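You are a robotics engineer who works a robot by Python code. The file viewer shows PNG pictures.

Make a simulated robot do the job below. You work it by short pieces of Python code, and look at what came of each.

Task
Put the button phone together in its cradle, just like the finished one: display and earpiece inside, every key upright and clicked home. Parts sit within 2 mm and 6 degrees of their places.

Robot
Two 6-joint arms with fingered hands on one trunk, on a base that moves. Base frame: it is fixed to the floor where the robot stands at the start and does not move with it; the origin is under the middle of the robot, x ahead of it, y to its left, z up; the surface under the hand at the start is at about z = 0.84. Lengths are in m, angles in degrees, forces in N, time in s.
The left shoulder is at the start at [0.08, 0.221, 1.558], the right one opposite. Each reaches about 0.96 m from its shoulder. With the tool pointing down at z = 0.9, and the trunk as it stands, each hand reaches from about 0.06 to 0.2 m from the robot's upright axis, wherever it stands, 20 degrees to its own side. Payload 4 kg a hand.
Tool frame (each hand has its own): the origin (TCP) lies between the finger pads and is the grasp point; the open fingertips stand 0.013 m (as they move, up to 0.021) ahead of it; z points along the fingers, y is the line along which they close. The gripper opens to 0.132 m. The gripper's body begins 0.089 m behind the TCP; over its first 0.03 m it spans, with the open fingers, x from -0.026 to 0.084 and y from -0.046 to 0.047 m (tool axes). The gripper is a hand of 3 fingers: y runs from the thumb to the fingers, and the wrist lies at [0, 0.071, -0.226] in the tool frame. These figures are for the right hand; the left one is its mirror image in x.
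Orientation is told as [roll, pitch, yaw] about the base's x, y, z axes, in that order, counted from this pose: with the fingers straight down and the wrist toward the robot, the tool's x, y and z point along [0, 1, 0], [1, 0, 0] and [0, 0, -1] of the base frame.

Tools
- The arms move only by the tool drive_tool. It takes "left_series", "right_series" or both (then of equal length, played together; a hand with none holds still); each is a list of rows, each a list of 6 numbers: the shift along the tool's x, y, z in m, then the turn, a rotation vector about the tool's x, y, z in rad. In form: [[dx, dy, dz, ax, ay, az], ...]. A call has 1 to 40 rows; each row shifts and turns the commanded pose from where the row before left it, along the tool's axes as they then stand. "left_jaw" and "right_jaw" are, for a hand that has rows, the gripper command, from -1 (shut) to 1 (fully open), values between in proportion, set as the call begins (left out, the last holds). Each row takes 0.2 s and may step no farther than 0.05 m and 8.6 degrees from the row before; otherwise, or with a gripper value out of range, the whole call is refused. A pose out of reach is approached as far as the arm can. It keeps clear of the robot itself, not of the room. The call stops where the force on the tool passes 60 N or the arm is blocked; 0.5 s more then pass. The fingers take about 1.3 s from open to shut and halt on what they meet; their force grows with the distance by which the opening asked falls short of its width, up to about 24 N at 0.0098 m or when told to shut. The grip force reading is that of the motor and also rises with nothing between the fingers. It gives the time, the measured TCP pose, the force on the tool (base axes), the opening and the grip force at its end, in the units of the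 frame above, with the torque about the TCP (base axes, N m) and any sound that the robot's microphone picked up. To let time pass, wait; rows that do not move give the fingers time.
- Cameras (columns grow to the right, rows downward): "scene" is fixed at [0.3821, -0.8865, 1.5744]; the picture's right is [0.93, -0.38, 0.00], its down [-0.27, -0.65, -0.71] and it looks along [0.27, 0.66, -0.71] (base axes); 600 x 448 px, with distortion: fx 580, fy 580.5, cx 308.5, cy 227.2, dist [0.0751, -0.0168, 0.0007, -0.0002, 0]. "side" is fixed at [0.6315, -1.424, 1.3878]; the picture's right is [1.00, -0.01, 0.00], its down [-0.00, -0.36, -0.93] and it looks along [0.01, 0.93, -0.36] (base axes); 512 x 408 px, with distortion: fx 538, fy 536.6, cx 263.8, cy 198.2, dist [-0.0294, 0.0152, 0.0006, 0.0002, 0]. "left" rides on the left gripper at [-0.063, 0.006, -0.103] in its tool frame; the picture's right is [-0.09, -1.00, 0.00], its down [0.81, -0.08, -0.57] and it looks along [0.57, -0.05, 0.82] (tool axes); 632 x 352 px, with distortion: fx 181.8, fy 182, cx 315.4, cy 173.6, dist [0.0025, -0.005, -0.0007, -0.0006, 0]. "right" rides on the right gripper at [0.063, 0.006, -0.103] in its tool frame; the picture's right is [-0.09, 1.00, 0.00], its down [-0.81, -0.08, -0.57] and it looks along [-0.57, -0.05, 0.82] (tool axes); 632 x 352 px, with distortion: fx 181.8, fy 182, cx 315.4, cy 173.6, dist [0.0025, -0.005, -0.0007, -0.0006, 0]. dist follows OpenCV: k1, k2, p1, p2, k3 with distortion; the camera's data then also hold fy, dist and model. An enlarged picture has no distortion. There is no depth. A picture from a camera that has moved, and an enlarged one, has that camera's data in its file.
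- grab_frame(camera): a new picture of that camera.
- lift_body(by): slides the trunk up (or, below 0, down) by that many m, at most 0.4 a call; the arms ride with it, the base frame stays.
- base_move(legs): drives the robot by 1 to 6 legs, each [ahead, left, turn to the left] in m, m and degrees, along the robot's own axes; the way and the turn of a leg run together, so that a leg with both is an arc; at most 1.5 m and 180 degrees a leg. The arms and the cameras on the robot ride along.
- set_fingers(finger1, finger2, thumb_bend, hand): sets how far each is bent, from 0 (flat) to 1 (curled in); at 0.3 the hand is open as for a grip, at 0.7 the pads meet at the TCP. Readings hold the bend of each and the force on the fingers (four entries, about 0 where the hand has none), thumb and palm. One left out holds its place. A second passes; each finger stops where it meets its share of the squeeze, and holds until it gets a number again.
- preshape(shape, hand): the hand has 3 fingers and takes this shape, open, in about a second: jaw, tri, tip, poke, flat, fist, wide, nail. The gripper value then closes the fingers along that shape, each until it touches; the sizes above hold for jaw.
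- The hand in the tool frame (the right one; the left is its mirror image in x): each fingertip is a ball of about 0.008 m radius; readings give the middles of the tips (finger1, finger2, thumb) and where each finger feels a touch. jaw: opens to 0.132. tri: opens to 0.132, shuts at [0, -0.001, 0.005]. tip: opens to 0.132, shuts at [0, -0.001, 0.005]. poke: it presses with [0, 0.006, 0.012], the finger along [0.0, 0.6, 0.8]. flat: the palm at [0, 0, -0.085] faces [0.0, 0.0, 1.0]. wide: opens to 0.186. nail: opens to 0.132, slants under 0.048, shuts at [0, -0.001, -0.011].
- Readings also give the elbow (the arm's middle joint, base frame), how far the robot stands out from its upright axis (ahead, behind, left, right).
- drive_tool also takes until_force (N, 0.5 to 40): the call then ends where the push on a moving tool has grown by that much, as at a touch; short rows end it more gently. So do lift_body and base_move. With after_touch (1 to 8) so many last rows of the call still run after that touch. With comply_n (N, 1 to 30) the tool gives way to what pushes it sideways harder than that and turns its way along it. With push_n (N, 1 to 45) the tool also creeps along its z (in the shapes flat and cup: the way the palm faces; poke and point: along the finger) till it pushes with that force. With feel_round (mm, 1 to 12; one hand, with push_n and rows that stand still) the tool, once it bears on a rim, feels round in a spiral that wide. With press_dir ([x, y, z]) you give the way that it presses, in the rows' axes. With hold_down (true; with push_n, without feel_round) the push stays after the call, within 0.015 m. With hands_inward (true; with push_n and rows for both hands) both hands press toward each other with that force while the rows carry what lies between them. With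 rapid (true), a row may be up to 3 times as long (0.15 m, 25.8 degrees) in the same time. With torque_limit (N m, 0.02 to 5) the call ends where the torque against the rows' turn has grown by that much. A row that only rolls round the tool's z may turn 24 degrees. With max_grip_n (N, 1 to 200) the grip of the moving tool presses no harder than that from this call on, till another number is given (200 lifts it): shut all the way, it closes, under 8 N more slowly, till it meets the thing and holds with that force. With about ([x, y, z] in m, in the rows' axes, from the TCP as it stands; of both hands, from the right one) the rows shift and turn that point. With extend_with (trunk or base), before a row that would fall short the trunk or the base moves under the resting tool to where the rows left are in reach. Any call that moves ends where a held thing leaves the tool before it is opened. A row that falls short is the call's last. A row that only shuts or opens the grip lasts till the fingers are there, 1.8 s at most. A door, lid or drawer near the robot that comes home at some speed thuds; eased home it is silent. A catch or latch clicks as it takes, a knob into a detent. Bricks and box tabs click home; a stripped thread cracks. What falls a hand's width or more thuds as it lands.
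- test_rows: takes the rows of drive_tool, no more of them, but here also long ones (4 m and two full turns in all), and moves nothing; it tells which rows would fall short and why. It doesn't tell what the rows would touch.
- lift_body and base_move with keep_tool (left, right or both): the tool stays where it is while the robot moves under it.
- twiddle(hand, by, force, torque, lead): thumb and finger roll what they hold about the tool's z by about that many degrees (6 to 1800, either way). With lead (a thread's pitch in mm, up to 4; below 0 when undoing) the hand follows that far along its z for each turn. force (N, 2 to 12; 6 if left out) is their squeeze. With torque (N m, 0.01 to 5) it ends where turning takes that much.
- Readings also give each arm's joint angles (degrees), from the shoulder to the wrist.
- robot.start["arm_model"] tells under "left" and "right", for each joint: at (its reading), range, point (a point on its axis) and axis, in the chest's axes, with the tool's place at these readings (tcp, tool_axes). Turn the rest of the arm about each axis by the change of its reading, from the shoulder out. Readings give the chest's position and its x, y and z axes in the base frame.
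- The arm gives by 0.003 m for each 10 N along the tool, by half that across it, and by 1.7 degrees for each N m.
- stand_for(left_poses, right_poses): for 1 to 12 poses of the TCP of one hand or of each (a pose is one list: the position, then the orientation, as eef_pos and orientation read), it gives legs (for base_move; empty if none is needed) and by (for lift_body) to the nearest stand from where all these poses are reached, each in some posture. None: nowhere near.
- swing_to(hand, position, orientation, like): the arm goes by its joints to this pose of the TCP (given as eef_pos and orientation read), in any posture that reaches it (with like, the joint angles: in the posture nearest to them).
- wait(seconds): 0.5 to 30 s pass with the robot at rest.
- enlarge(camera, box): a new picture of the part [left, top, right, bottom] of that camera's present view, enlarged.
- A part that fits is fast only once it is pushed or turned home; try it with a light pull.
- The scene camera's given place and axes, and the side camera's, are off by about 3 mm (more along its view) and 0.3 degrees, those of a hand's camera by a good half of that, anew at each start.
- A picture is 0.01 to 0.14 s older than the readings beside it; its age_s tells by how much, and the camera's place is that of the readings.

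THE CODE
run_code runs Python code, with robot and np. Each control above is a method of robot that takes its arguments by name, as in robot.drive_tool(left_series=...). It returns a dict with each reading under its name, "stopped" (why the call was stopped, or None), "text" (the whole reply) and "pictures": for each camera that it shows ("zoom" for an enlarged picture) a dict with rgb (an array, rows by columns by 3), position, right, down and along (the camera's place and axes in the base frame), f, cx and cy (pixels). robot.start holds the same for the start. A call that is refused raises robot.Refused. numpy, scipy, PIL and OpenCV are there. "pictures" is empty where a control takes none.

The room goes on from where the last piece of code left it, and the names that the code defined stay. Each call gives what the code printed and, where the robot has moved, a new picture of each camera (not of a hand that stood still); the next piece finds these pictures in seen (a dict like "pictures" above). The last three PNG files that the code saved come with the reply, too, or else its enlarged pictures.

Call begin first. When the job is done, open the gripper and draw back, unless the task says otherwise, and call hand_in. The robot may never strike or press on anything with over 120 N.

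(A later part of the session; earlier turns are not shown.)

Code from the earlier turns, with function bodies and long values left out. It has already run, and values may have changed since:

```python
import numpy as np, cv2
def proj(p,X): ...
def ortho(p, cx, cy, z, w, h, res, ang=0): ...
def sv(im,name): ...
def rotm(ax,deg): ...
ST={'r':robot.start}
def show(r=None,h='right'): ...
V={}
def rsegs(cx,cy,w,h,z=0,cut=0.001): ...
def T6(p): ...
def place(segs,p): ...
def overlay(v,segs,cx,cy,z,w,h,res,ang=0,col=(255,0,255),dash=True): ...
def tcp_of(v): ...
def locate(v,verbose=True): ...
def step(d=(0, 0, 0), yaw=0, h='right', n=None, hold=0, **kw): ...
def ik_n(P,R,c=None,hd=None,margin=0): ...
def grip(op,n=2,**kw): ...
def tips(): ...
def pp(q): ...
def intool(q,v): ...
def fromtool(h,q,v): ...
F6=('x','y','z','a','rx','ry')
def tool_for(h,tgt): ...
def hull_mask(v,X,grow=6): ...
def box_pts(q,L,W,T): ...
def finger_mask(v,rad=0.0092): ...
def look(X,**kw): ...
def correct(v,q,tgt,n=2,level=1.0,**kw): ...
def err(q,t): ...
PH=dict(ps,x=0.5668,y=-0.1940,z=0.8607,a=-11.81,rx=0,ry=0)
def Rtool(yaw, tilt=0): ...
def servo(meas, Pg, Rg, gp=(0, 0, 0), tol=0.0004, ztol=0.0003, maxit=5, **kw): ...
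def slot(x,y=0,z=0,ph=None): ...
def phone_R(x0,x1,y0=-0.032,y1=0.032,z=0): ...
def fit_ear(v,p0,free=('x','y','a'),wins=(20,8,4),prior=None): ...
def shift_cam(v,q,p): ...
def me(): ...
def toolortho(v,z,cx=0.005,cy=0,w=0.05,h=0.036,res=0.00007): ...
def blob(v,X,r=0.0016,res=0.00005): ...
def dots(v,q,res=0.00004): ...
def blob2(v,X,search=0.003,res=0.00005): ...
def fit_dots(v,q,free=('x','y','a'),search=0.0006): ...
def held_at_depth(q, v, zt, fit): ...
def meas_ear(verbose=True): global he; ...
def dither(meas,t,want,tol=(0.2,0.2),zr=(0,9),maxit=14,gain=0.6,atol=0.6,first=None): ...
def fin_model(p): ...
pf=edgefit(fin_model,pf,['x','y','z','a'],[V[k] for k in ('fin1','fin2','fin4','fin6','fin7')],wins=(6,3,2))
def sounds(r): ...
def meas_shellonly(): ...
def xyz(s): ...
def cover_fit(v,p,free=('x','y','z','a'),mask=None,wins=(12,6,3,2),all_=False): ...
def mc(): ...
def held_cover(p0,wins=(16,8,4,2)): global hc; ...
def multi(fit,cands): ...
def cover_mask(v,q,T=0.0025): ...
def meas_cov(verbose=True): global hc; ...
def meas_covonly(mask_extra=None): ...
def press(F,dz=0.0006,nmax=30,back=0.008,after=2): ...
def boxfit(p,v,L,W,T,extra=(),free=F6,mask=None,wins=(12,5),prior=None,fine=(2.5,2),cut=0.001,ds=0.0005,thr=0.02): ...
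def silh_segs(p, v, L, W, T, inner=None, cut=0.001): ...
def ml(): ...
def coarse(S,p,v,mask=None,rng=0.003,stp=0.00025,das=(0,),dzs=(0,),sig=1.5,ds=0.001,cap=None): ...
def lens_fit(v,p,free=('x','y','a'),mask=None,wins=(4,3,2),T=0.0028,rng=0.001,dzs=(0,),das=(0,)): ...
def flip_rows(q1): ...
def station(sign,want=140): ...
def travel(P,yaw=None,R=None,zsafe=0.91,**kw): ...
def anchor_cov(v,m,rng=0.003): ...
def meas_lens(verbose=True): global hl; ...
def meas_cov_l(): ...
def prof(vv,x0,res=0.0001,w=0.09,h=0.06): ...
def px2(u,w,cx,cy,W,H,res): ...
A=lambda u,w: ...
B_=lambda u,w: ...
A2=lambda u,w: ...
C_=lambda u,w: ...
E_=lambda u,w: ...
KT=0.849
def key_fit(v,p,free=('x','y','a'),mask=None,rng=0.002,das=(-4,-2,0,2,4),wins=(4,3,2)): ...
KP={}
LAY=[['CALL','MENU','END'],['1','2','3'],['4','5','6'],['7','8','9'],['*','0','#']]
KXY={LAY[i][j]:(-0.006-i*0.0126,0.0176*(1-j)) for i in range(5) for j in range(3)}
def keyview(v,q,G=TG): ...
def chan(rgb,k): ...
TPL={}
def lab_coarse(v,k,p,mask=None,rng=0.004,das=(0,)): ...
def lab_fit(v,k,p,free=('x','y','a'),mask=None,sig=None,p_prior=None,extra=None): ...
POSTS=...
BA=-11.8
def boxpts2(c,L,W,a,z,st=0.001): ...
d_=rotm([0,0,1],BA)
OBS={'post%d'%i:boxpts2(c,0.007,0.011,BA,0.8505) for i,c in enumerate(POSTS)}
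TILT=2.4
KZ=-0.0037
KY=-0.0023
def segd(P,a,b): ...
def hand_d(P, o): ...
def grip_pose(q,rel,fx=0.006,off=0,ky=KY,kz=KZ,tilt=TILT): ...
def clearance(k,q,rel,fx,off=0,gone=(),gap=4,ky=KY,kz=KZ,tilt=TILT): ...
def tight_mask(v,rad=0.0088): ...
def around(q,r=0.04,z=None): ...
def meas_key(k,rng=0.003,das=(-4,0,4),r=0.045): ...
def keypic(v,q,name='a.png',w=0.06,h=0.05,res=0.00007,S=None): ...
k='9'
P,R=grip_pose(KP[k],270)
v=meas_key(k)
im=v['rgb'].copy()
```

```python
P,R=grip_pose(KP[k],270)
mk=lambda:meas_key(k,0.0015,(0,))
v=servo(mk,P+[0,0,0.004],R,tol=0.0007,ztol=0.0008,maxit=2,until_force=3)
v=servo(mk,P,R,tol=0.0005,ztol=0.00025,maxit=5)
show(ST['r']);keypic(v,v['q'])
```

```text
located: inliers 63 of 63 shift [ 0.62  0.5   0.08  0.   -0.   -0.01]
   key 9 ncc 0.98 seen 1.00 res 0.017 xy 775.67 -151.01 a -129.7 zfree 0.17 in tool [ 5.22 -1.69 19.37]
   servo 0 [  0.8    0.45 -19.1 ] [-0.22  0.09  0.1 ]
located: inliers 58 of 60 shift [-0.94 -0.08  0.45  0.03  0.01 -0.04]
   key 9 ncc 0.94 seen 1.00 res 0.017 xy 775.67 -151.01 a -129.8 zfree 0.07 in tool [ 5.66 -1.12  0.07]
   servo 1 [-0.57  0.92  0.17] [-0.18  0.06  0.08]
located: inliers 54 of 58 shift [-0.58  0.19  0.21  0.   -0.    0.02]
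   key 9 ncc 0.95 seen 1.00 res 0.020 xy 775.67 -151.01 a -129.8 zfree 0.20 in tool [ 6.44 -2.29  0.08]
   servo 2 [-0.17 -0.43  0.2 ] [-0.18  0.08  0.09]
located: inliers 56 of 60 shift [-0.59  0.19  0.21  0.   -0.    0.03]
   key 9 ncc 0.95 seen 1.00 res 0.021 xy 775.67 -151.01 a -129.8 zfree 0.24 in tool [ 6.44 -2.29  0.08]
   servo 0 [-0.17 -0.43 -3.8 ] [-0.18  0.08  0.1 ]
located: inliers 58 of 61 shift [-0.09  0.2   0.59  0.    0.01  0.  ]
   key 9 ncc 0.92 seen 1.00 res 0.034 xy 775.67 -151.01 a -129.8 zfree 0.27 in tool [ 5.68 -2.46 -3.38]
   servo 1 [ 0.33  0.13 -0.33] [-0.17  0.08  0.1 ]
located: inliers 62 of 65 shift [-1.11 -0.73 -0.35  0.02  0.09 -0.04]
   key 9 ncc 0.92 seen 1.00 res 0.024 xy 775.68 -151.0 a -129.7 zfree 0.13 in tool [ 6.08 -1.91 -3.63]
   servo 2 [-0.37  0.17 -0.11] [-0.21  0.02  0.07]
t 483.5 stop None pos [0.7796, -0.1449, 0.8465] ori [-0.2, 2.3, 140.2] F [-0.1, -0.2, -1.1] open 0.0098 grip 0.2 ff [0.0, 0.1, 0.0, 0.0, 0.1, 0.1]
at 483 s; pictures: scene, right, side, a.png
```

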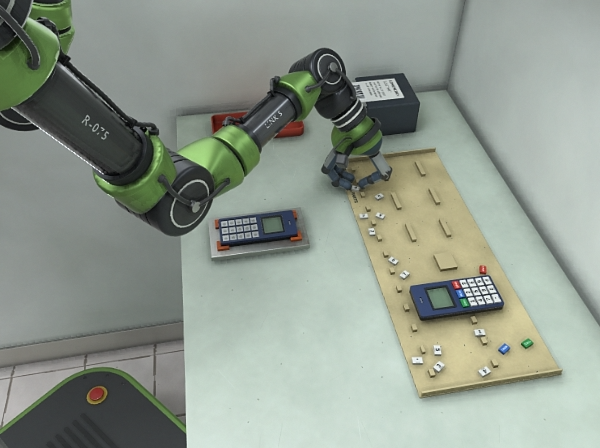

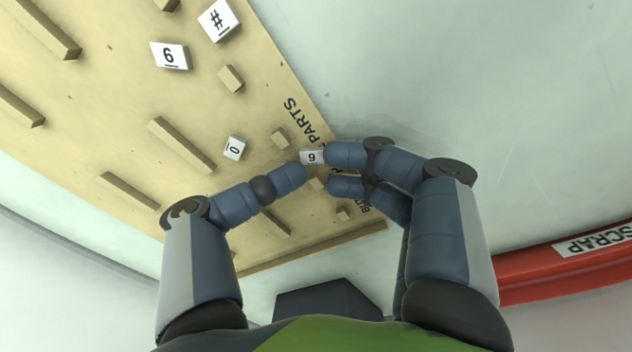

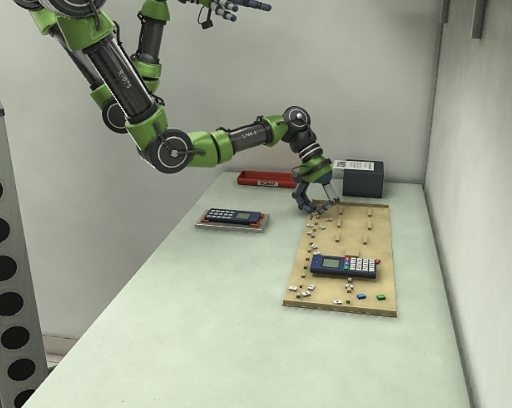

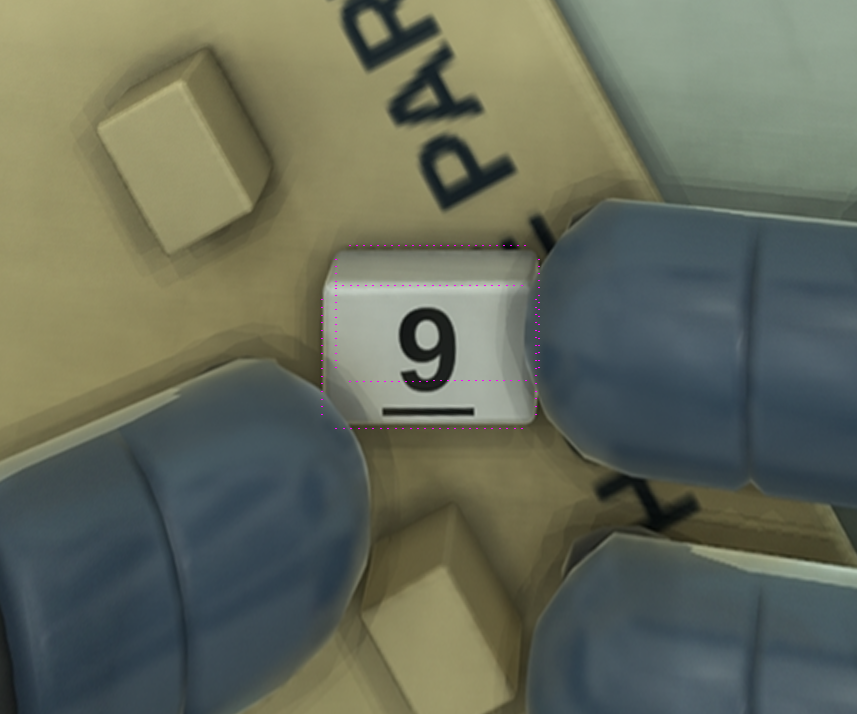

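```python
r=grip(0.0015,n=3,max_grip_n=4);show(r);print(tips())
v=look(around(KP[k],0.045));locate(v);m=tight_mask(v)
q,s=lab_coarse(v,k,KP[k],m,0.003,range(-12,13,3));q=lab_fit(v,k,q,('x','y','a','rx','ry'),mask=m);print(s,pp(q),(intool(q,v)[0]*1000).round(2))
keypic(v,q)
```

```text
t 484.6 stop None pos [0.7794, -0.1446, 0.8466] ori [-0.2, 2.3, 140.2] F [-2.2, 0.7, 1.1] open 0.0037 grip 4.1 ff [3.5, 1.7, 0.1, 0.0, 3.8, 0.1]
   >> left_mean force: [-0.05, 0.01, -0.01]
   >> right_mean force: [-1.15, 0.24, 1.06]
   >> right_touch: [[0.0078, 0.0071, -0.0033], [-0.0157, 0.0039, -0.0046], [0.0056, -0.0077, -0.0021]]
[[ 0.0115  0.0126 -0.0093]
 [-0.0118  0.0097 -0.0111]
 [ 0.0001 -0.0101 -0.0122]]
located: inliers 47 of 54 shift [-1.13 -0.64 -0.34  0.01  0.01 -0.09]
0.8702815737998508 x=774.10 y=-150.64 z=849.00 a=-122.58 rx=0.66 ry=-0.75 n=1.00 med=0.06 [ 6.9  -0.75 -3.56]
at 485 s; pictures: scene, right, side, a.png
```

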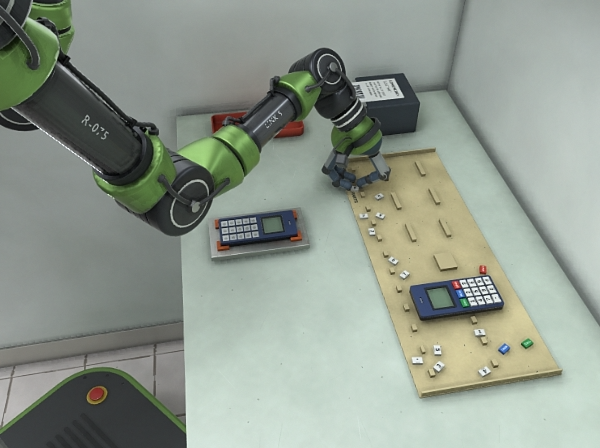

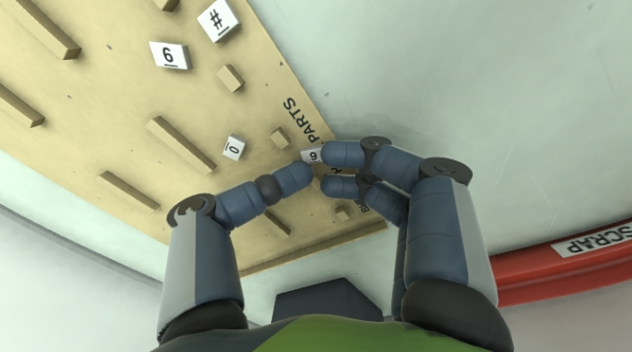

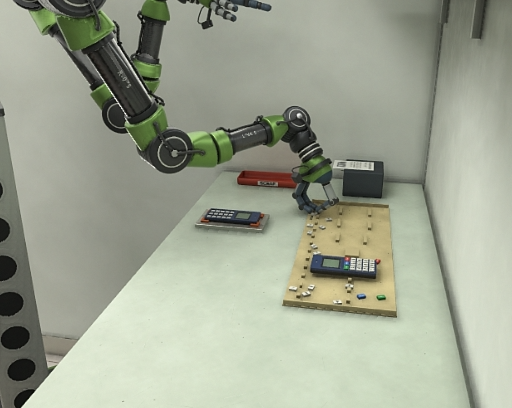

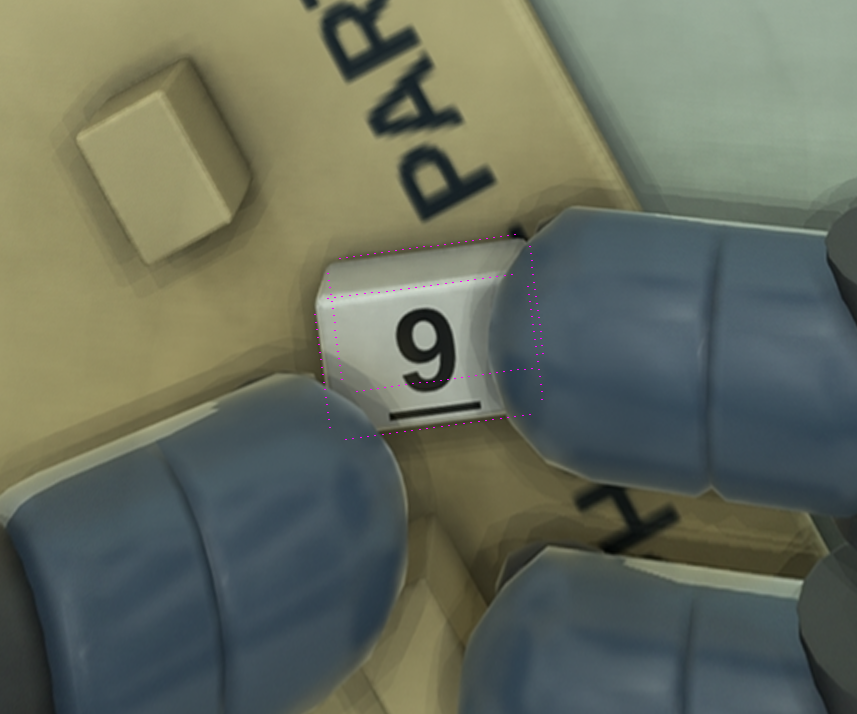

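```python
hk=intool(q,v)
r=step([0,0,0.004],n=3,hold=1);show(r)
r=step([0,0,0.012],n=3,hold=2);show(r);print(tips())
def held_fit(v,k,h,rng=0.002,das=(0,),sz=0.25,m=None):
    m=tight_mask(v) if m is None else m;q0=fromtool(h,KP[k],v)
    q,s=lab_coarse(v,k,q0,m,rng,das);q=lab_fit(v,k,q,F6,mask=m,sig=dict(z=sz,rx=6,ry=6),p_prior=q0);q['ncc']=s
    return q
v=look(around(fromtool(hk,q,v)|dict(z=q['z']+0.016),0.03))
q=held_fit(v,k,hk,0.003,(-6,-3,0,3,6));print(pp(q),(intool(q,v)[0]*1000).round(2))
q6=lab_fit(v,k,q,F6,mask=tight_mask(v));print(pp(q6),(intool(q6,v)[0]*1000).round(2))
keypic(v,q)
```

```text
t 485.5 stop None pos [0.7794, -0.1461, 0.8487] ori [-0.3, 2.4, 140.2] F [0.6, -0.4, -0.2] open 0.0036 grip 4.2 ff [3.2, 0.0, 0.1, 0.1, 3.6, 0.0]
   >> right_touch: [[0.0077, 0.0071, -0.0028], -, [0.0054, -0.0084, -0.0014]]
t 486.6 stop None pos [0.7779, -0.145, 0.8612] ori [-0.2, 2.4, 140.2] F [0.2, -0.5, 0.4] open 0.0035 grip 3.5 ff [3.3, 0.1, 0.0, 0.0, 3.4, 0.1]
   >> left_mean force: [-0.33, 0.08, -0.26]
   >> right_mean force: [-0.14, -0.06, 0.05]
   >> right_touch: [[0.0082, 0.0068, -0.0032], -, [0.0053, -0.0079, -0.0019]]
[[ 0.0124  0.0103 -0.0096]
 [-0.0122  0.0079 -0.0125]
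 [ 0.     -0.011  -0.0121]]
x=773.96 y=-150.76 z=864.79 a=-122.84 rx=0.32 ry=-1.21 n=0.95 med=0.05 [ 7.04 -0.86 -3.73]
x=773.90 y=-150.81 z=864.92 a=-122.87 rx=0.32 ry=-1.34 n=0.95 med=0.05 [ 7.11 -0.85 -3.87]
at 487 s; pictures: scene, right, side, a.png
```

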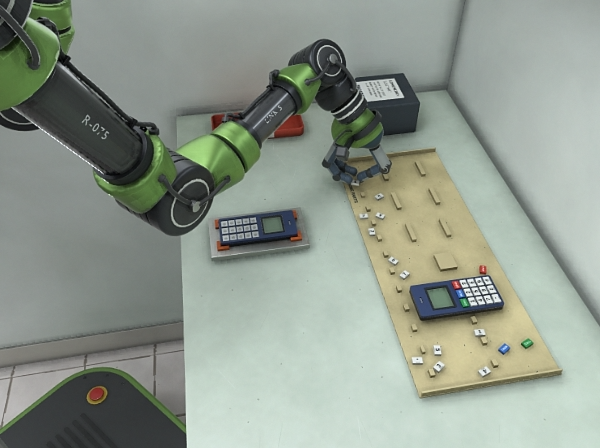

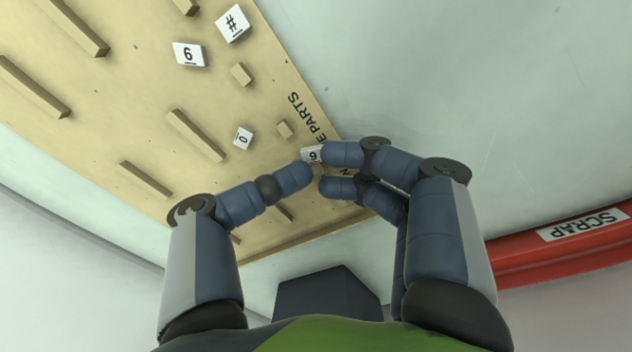

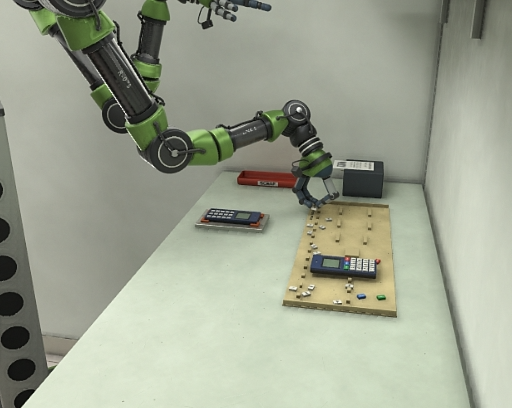

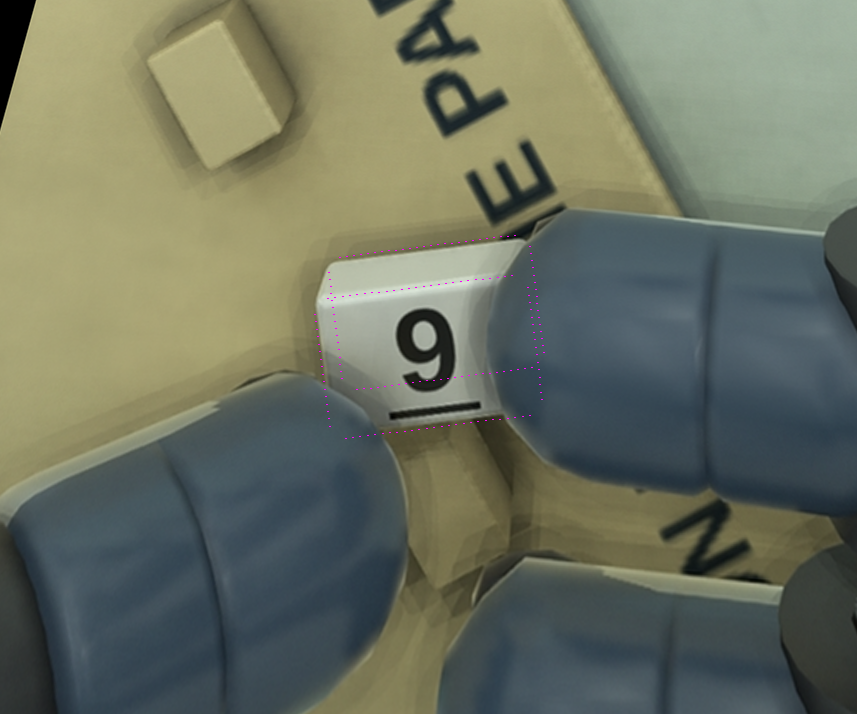

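```python
hk=intool(q,v);PLACED=[]
def key_t(k,up=0.0): return slot(*KXY[k],0.0055+up)
def placed_mask(v):
    m=np.zeros(v['rgb'].shape[:2],np.uint8)
    for j in PLACED: m|=hull_mask(v,box_pts(key_t(j,0.0003),0.010,0.015,0.003),2)
    return m
def meas_in(verbose=False,rng=0.001,das=(0,),sz=0.05):
    global hk
    v=look(phone_R(-0.066,0.048,-0.031,0.031,0.003));fm=tight_mask(v)
    q=held_fit(v,k,hk,rng,das,sz,fm);h=intool(q,v)
    a=anchor_cov(v,hull_mask(v,box_pts(q,0.010,0.015,0.0055),4)|finger_mask(v)|placed_mask(v))
    q=fromtool(h,q,v)
    ok=q['ncc']>0.7 and q['med']<0.15
    if ok: hk=h
    if verbose or not ok: print('held',(h[0]*1000).round(2),'ncc %.2f res %.3f'%(q['ncc'],q['med']),'cover',a['n'],round(a['med'],2))
    if not ok: keypic(v,q);raise RuntimeError('key not seen in the hand')
    return v,q
P,R=tool_for(hk,key_t(k,0.0025+0.010));print(ik_n(P,R,margin=1.5) is not None,P)
travel(P,R=R,zsafe=0.89)
show(ST['r'])
v,q=meas_in(True,0.002,(-3,0,3));err(q,key_t(k));keypic(v,q,S=v['S'])
```

```text
True [ 0.51334604 -0.20065901  0.87510707]
t 500.7 stop None pos [0.514, -0.2019, 0.8734] ori [-1.1, 1.9, -108.8] F [-0.6, -0.9, 0.0] open 0.0032 grip 4.2 ff [3.8, 0.0, 0.0, 0.1, 3.7, 0.0]
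   >> right_touch: [[0.007, 0.0068, -0.0034], -, [0.0056, -0.0074, -0.0011]]
held [ 7.2  -1.15 -3.72] ncc 0.84 res 0.078 cover 506 0.11
   err along 0.87 across -0.31 above 12.47  turn -0.02 tilt -3.03 -1.49
at 501 s; pictures: scene, right, side, a.png
```

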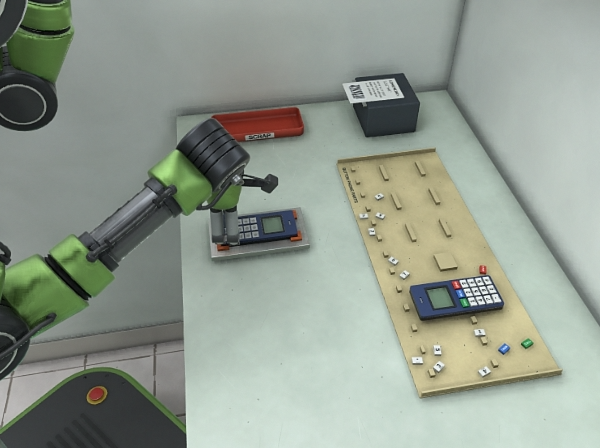

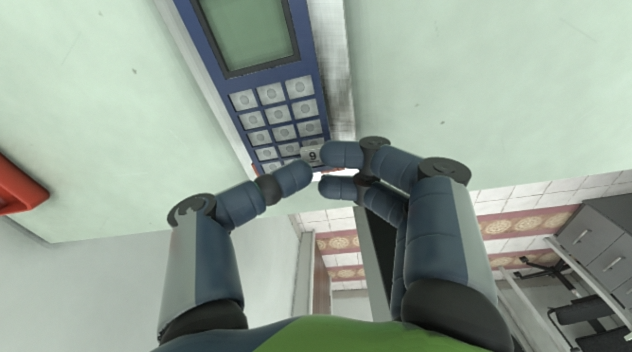

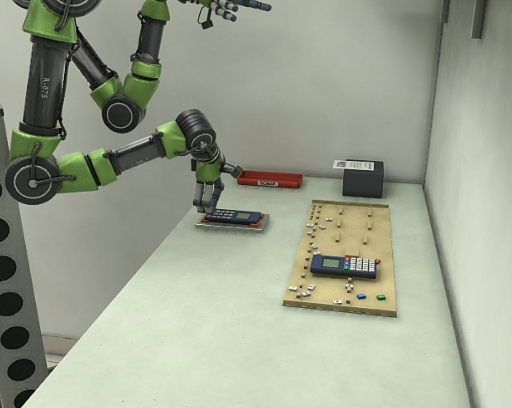

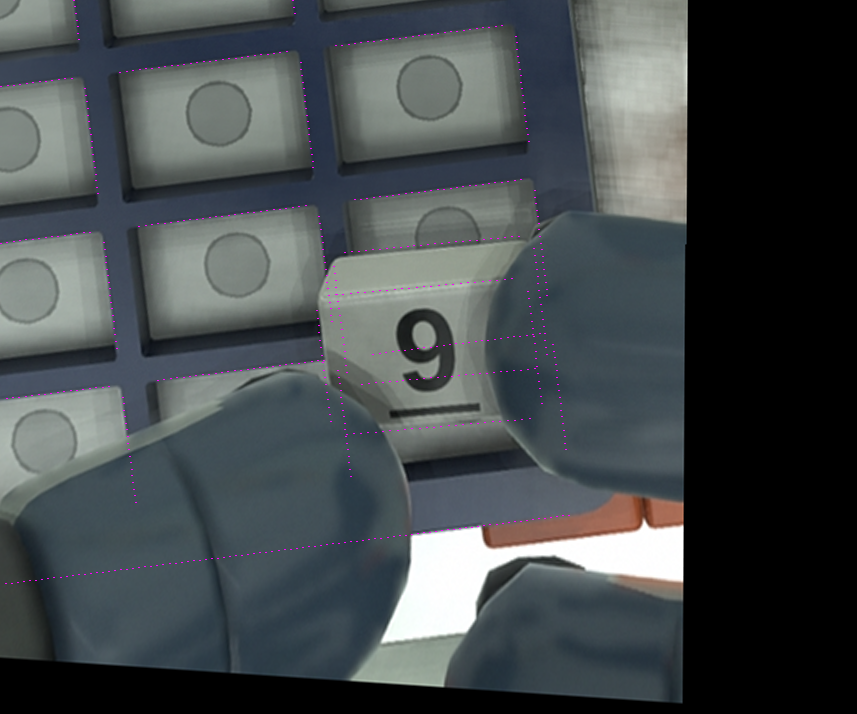

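```python
chan0=chan
def flat(I,k,n):
    K=cv2.getStructuringElement(cv2.MORPH_ELLIPSE,(n,n));Is=cv2.GaussianBlur(I,(0,0),0.7)
    if k in LAY[0]: b=cv2.morphologyEx(Is,cv2.MORPH_OPEN,K);return (I+10)/(b+10)*60
    b=cv2.morphologyEx(Is,cv2.MORPH_CLOSE,K);return (I+1)/(b+1)*200
def chan(rgb,k): return flat(chan0(rgb,k),k,21).astype(np.float32)
for j in KXY:
    t=flat(chan0(keyview(V['fin4'],slot(*KXY[j],0.003,pf)),j),j,45)
    inner=t[36:205,45:296];lo,hi=np.percentile(inner,[1,99]);TPL[j]=(((t-lo)/(hi-lo)).astype(np.float32),TPL[j][1])
def edge_res(v,q,m=None,verbose=True):
    # offset (mm, outward) of the key's lower edge that faces the camera from where the label puts it
    R,t=T6(q);c=R.T@(v['position']-t);L=cv2.GaussianBlur(v['rgb'].astype(np.float32),(0,0),0.8)
    if abs(c[0])>abs(c[1]): n=np.array([np.sign(c[0]),0,0]);tg=np.array([0,1.,0]);hw,hl_=0.005,0.006
    else: n=np.array([0,np.sign(c[1]),0]);tg=np.array([1.,0,0]);hw,hl_=0.0075,0.0035
    s=np.linspace(-hl_,hl_,41);o=np.linspace(-0.0012,0.0012,61)
    X=n*(hw+o[:,None,None])+tg*s[None,:,None]+[0,0,-0.0055];u=proj(v,X@R.T+t).astype(np.float32)
    im=cv2.remap(L,u[...,0],u[...,1],cv2.INTER_CUBIC);ok=np.ones(len(s),bool) if m is None else (cv2.remap(m,u[...,0],u[...,1],cv2.INTER_NEAREST)==0).all(0)
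    pr=im[:,ok].mean(1);g_=np.linalg.norm(np.gradient(pr,axis=0),axis=1);i=g_.argmax()
    return o[i]*1000,g_[i],ok.mean()
m=tight_mask(v);q=held_fit(v,k,hk,0.001,(0,),0.05,m);print(pp(q),(intool(q,v)[0]*1000).round(2),edge_res(v,q,m));err(q,key_t(k))
q6=lab_fit(v,k,q,F6,mask=m);print(pp(q6),(intool(q6,v)[0]*1000).round(2))
for j in ['MENU','5','7','*','1','END']:
    for vn in ['fin2','fin5']:
        t0=slot(*KXY[j],0.003,pf);w=lab_fit(V[vn],j,dict(t0,x=t0['x']+0.0002,z=t0['z']+0.0004,rx=2,ry=-2),F6);print(j,vn,round(w['med'],3),end='');err(w,t0)
a_=keyview(dict(v,rgb=np.clip(chan(v['rgb'],k),0,255).astype(np.uint8)),q)
sv(np.hstack([keyview(v,q),np.dstack([a_]*3),np.dstack([np.clip(TPL[k][0]*170+30,0,255).astype(np.uint8)]*3)]),'a.png')
```

```text
x=521.11 y=-202.74 z=878.65 a=-12.01 rx=-2.84 ry=-1.44 n=0.96 med=0.04 [ 7.19 -1.16 -3.7 ] (np.float64(-0.36), np.float32(16.02489), np.float64(0.8292682926829268))
   err along 0.86 across -0.30 above 12.45  turn -0.20 tilt -2.84 -1.44
x=520.96 y=-202.66 z=878.38 a=-11.96 rx=-2.84 ry=-1.18 n=0.96 med=0.04 [ 7.03 -1.18 -3.43]
MENU fin2 0.037   err along 0.18 across 0.01 above -0.24  turn 0.14 tilt 0.14 -0.52
MENU fin5 0.025   err along 0.08 across -0.03 above -0.21  turn 0.22 tilt 0.86 -0.50
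5 fin2 0.018   err along -0.51 across -0.12 above 0.98  turn -0.03 tilt -0.29 0.12
5 fin5 0.015   err along -0.22 across -0.06 above 0.99  turn -0.05 tilt -0.57 0.66
7 fin2 0.017   err along -0.12 across -0.04 above 0.12  turn 0.06 tilt 0.19 0.17
7 fin5 0.015   err along -0.11 across -0.06 above 0.41  turn 0.24 tilt 1.71 1.46
* fin2 0.014   err along -0.21 across -0.13 above 0.45  turn 0.10 tilt -0.12 0.77
* fin5 0.012   err along -0.06 across -0.03 above 0.11  turn -1.02 tilt 10.81 -7.27
1 fin2 0.017   err along -0.47 across -0.19 above 0.74  turn 0.14 tilt -0.14 0.62
1 fin5 0.013   err along -0.39 across -0.21 above 1.34  turn 0.06 tilt -0.34 1.10
END fin2 0.022   err along 0.08 across 0.00 above -0.10  turn -0.11 tilt -0.24 -0.40
END fin5 0.017   err along 0.09 across -0.03 above -0.29  turn -0.15 tilt -0.60 -0.39
at 501 s; pictures: a.png
```

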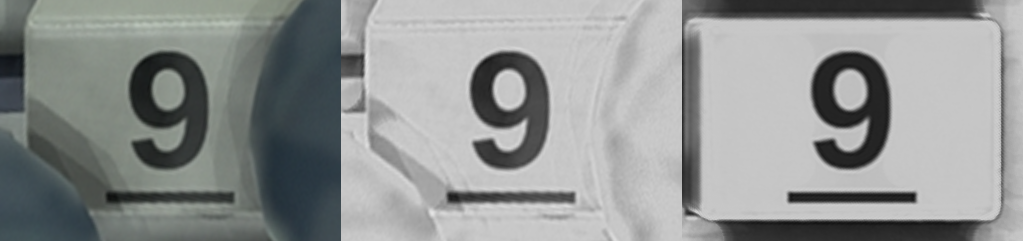

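```python
hk=intool(q,v);t=key_t(k)
r=correct(v,q,key_t(k,0.0025+0.004),n=3)
v,q=meas_in(True);err(q,t)
r=correct(v,q,key_t(k,0.0025+0.0012),n=2)
v,q=meas_in(True);err(q,t);show(r);print(edge_res(v,q,tight_mask(v)))
def holepic(v,q,k,name='a.png',w=0.034,h=0.028,res=0.00004):
    c=slot(*KXY[k],0.0025);S=place(rsegs(0,0,0.0106,0.0156),c)+place(rsegs(0,0,0.010,0.015,-0.0055),q)
    im=overlay(v,S,c['x'],c['y'],c['z'],w,h,res,ang=np.round((np.degrees(np.arctan2(*tcp_of(v)[1][[1,0],1]))-c['a'])/90)*90+c['a'])
    if name: sv(im,name)
    return im
holepic(v,q,k)
```

```text
held [ 7.2  -1.16 -3.69] ncc 0.97 res 0.043 cover 510 0.1
   err along -0.53 across 0.01 above 6.49  turn -0.35 tilt -0.16 0.05
held [ 7.16 -1.14 -3.67] ncc 0.97 res 0.045 cover 494 0.1
   err along -0.00 across -0.34 above 3.41  turn 0.19 tilt -0.03 0.37
t 502.4 stop None pos [0.5121, -0.201, 0.8659] ori [-3.1, 4.6, -108.4] F [0.0, -0.1, -0.1] open 0.0032 grip 4.2 ff [3.6, 0.0, 0.1, 0.1, 3.6, 0.1]
   >> right_touch: [[0.0075, 0.0074, -0.0034], -, [0.0046, -0.0087, -0.0015]]
(np.float64(0.8000000000000002), np.float32(11.392124), np.float64(0.8292682926829268))
at 502 s; pictures: scene, right, side, a.png
```

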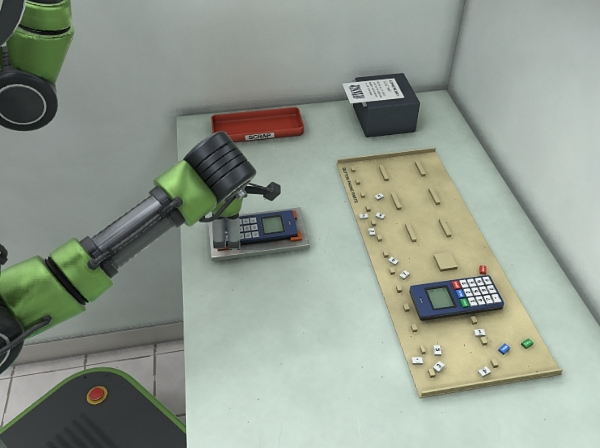

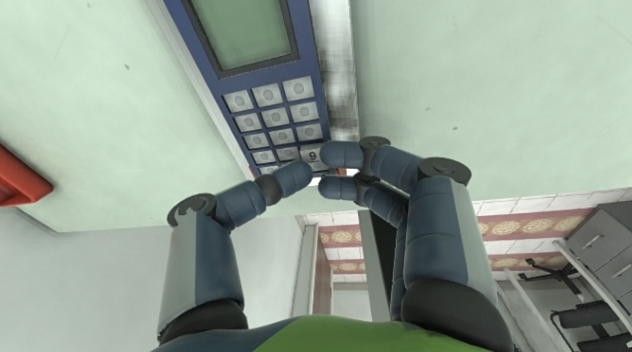

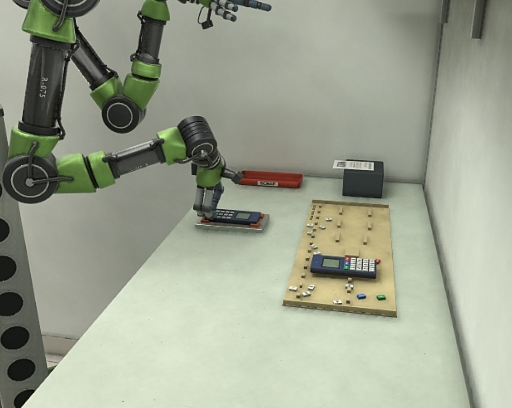

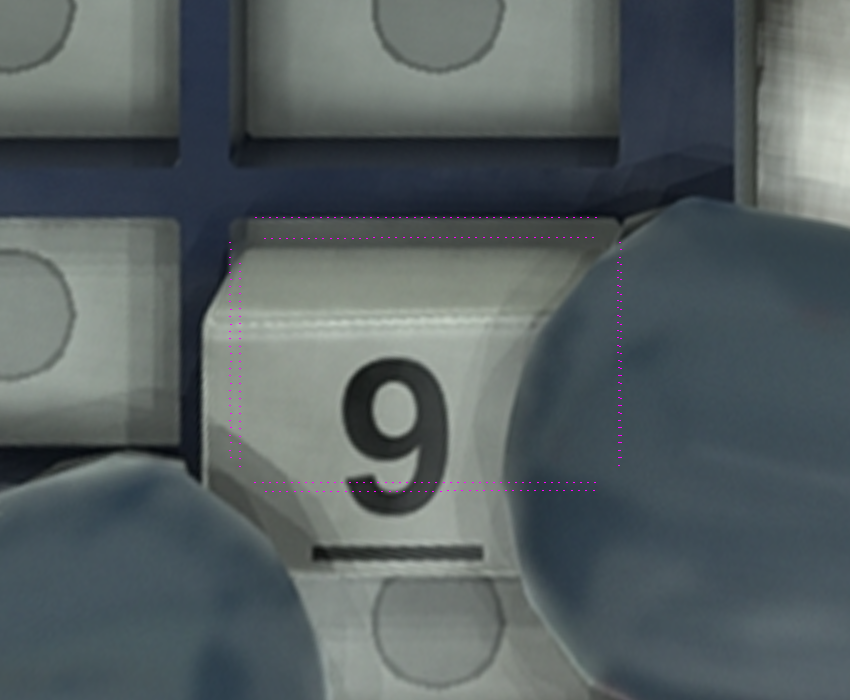

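```python
r=correct(v,q,key_t(k,0.0014),n=2,level=0)
v,q=meas_in(True);err(q,t);show(r);holepic(v,q,k)
```

```text
held [ 7.21 -1.08 -3.66] ncc 0.95 res 0.046 cover 472 0.11
   err along 0.17 across -0.01 above 1.99  turn 0.15 tilt 0.63 2.82
t 503.0 stop None pos [0.5137, -0.2006, 0.8646] ori [-3.1, 4.6, -108.4] F [1.3, -0.3, 0.6] open 0.0033 grip 4.1 ff [4.0, 0.1, 0.0, 0.0, 3.9, 0.0]
   >> right_touch: [[0.0064, 0.0069, -0.0028], -, [0.0053, -0.008, -0.0019]]
at 503 s; pictures: scene, side, a.png
```

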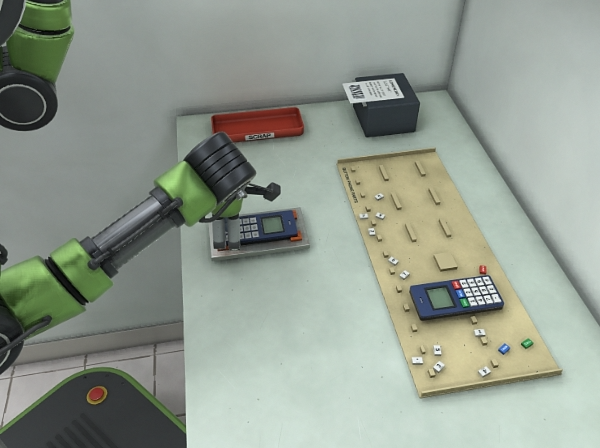

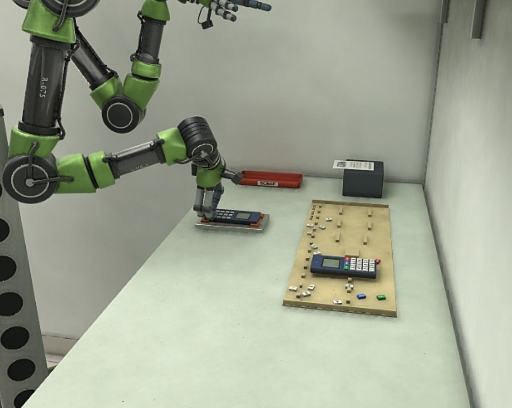

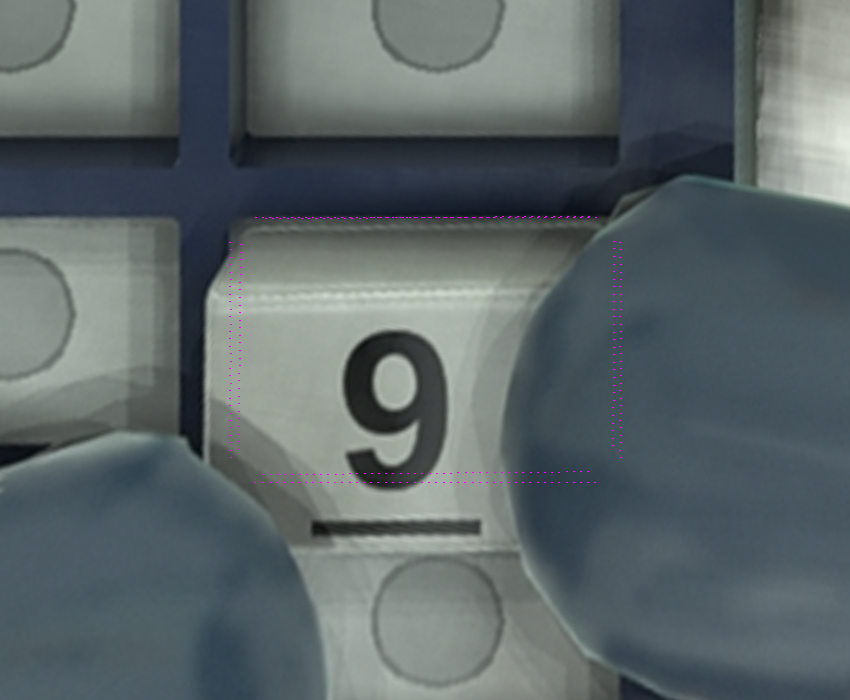

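```python
r=step([0,0,-0.001],n=2,hold=1)
v,q=meas_in(True);err(q,t);show(r);holepic(v,q,k)
```

```text
held [ 7.15 -1.06 -3.64] ncc 0.96 res 0.044 cover 468 0.13
   err along 0.03 across 0.18 above 0.91  turn 0.18 tilt 0.40 0.81
t 503.7 stop None pos [0.5143, -0.2011, 0.8642] ori [-3.1, 4.5, -108.4] F [-0.4, -0.2, 1.0] open 0.0033 grip 4.3 ff [4.2, 0.1, 0.0, 0.1, 3.7, 0.0]
   >> right_touch: [[0.0071, 0.0065, -0.003], -, [0.0051, -0.0085, -0.0015]]
at 504 s; pictures: scene, side, a.png
```

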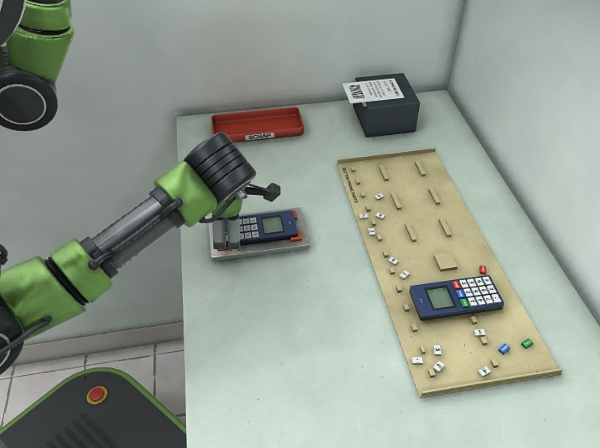

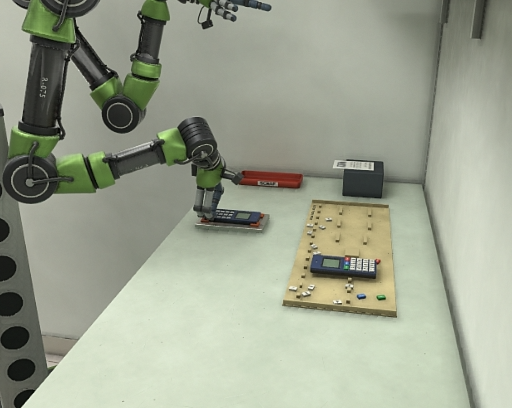

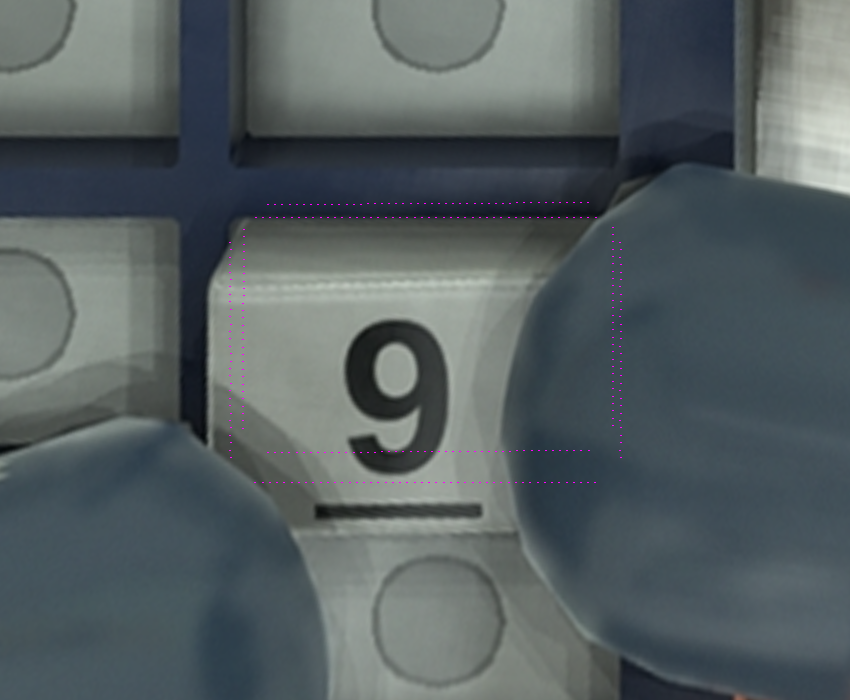

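```python
for i in range(5):
    r=step([0,0,-0.0005],n=1,hold=2);s=sounds(r);f=r['right_mean force']
    v,q=meas_in(True,sz=0.3);err(q,t);print(f,s,r['right_finger forces'],r.get('right_touch'))
    if s or f[2]>3.5: break
holepic(v,q,k)
```

```text
held [ 7.1  -1.04 -3.63] ncc 0.97 res 0.039 cover 462 0.11
   err along -0.01 across 0.21 above 0.26  turn 0.13 tilt 0.27 0.06
[-0.43, -0.77, 0.57] [] [4.3, 0.0, 0.0, 0.0, 2.5, 0.0] [[0.0064, 0.0062, -0.0033], None, [0.0052, -0.0077, -0.0017]]
held [ 7.09 -1.03 -3.66] ncc 0.97 res 0.041 cover 464 0.12
   err along -0.02 across 0.23 above 0.20  turn 0.11 tilt 0.33 0.07
[-0.33, -1.8, 1.2] [] [4.5, 0.1, 0.0, 0.0, 2.5, 0.1] [[0.0068, 0.0073, -0.0035], None, [0.0051, -0.0079, -0.0018]]
held [ 7.03 -1.01 -3.78] ncc 0.98 res 0.041 cover 475 0.11
   err along 0.05 across 0.00 above -0.02  turn 0.13 tilt 0.24 0.00
[-0.48, -2.6, 3.36] ['heard: snap'] [5.7, 0.0, 0.0, 0.0, 2.7, 0.0] [[0.0083, 0.0073, -0.004], None, [0.0046, -0.0081, -0.002]]
at 506 s; pictures: scene, side, a.png
```

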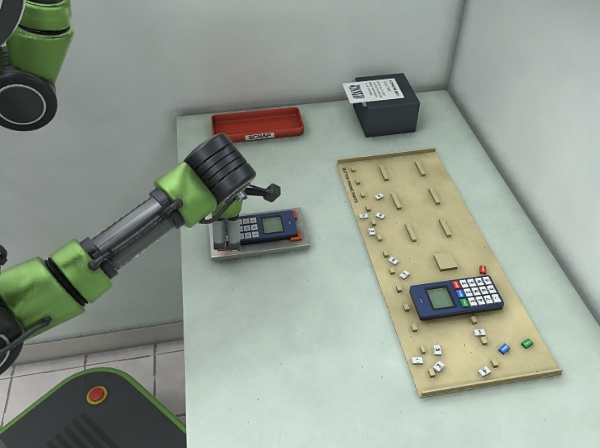

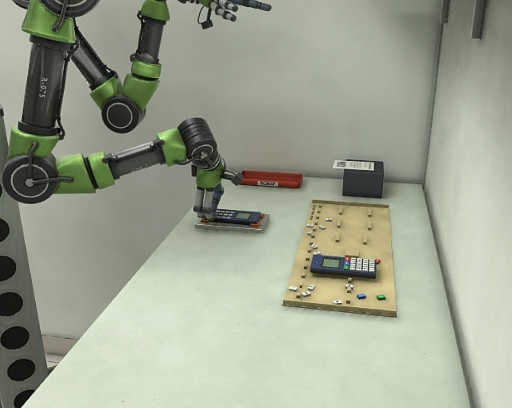

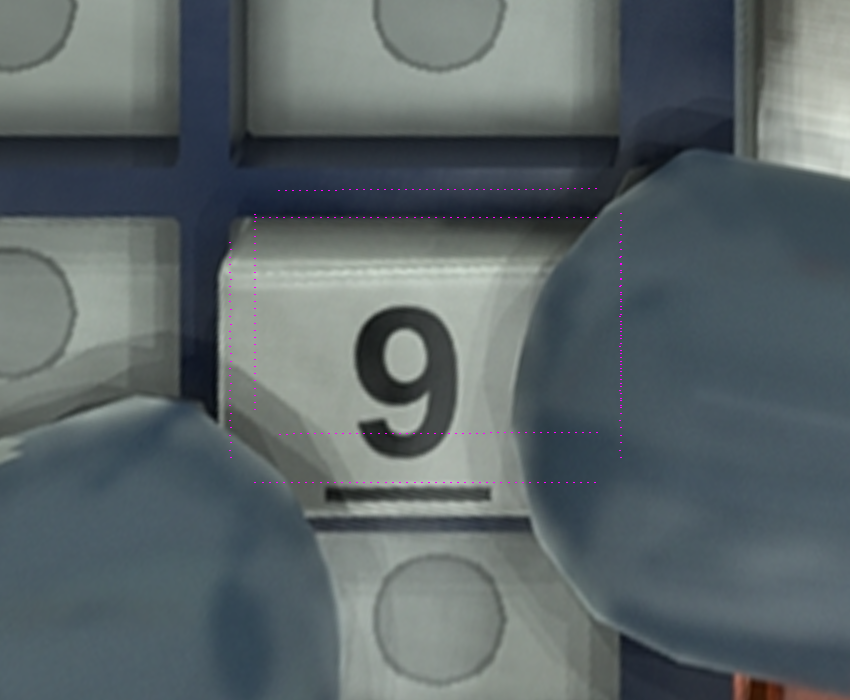

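```python
r=step([0,0,0.0007],n=1);r=grip(0.010);print(sounds(r))
r=step([0,0,0.02],n=3);print(sounds(r))
def check_key(k,name='a.png'):
    v=look(phone_R(-0.066,0.048,-0.031,0.031,0.003));fm=tight_mask(v)
    a=anchor_cov(v,hull_mask(v,box_pts(key_t(k,0.002),0.014,0.019,0.005),4)|finger_mask(v)|placed_mask(v))
    t=key_t(k);q,s=lab_coarse(v,k,t,fm,0.003,(-6,-3,0,3,6));q3=lab_fit(v,k,q,mask=fm);q=lab_fit(v,k,q3,F6,mask=fm)
    print('check',k,'ncc %.2f seen %.2f'%(s,q['n']));err(q3,t);err(q,t)
    c=slot(-0.03,0,0.0055)
    if name: sv(overlay(v,place(rsegs(0,0,0.010,0.015),t),c['x'],c['y'],c['z'],0.07,0.085,0.0001,ang=PH['a']-90),name)
    return v,q3,q
v,q3,q=check_key(k);PLACED.append(k)
```

```text
[]
[]
check 9 ncc 1.00 seen 1.00
   err along 0.00 across -0.00 above 0.00  turn 0.09 tilt 0.00 0.00
   err along 0.25 across -0.09 above 0.47  turn 0.04 tilt 0.08 -0.22
at 508 s; pictures: scene, right, side, a.png
```

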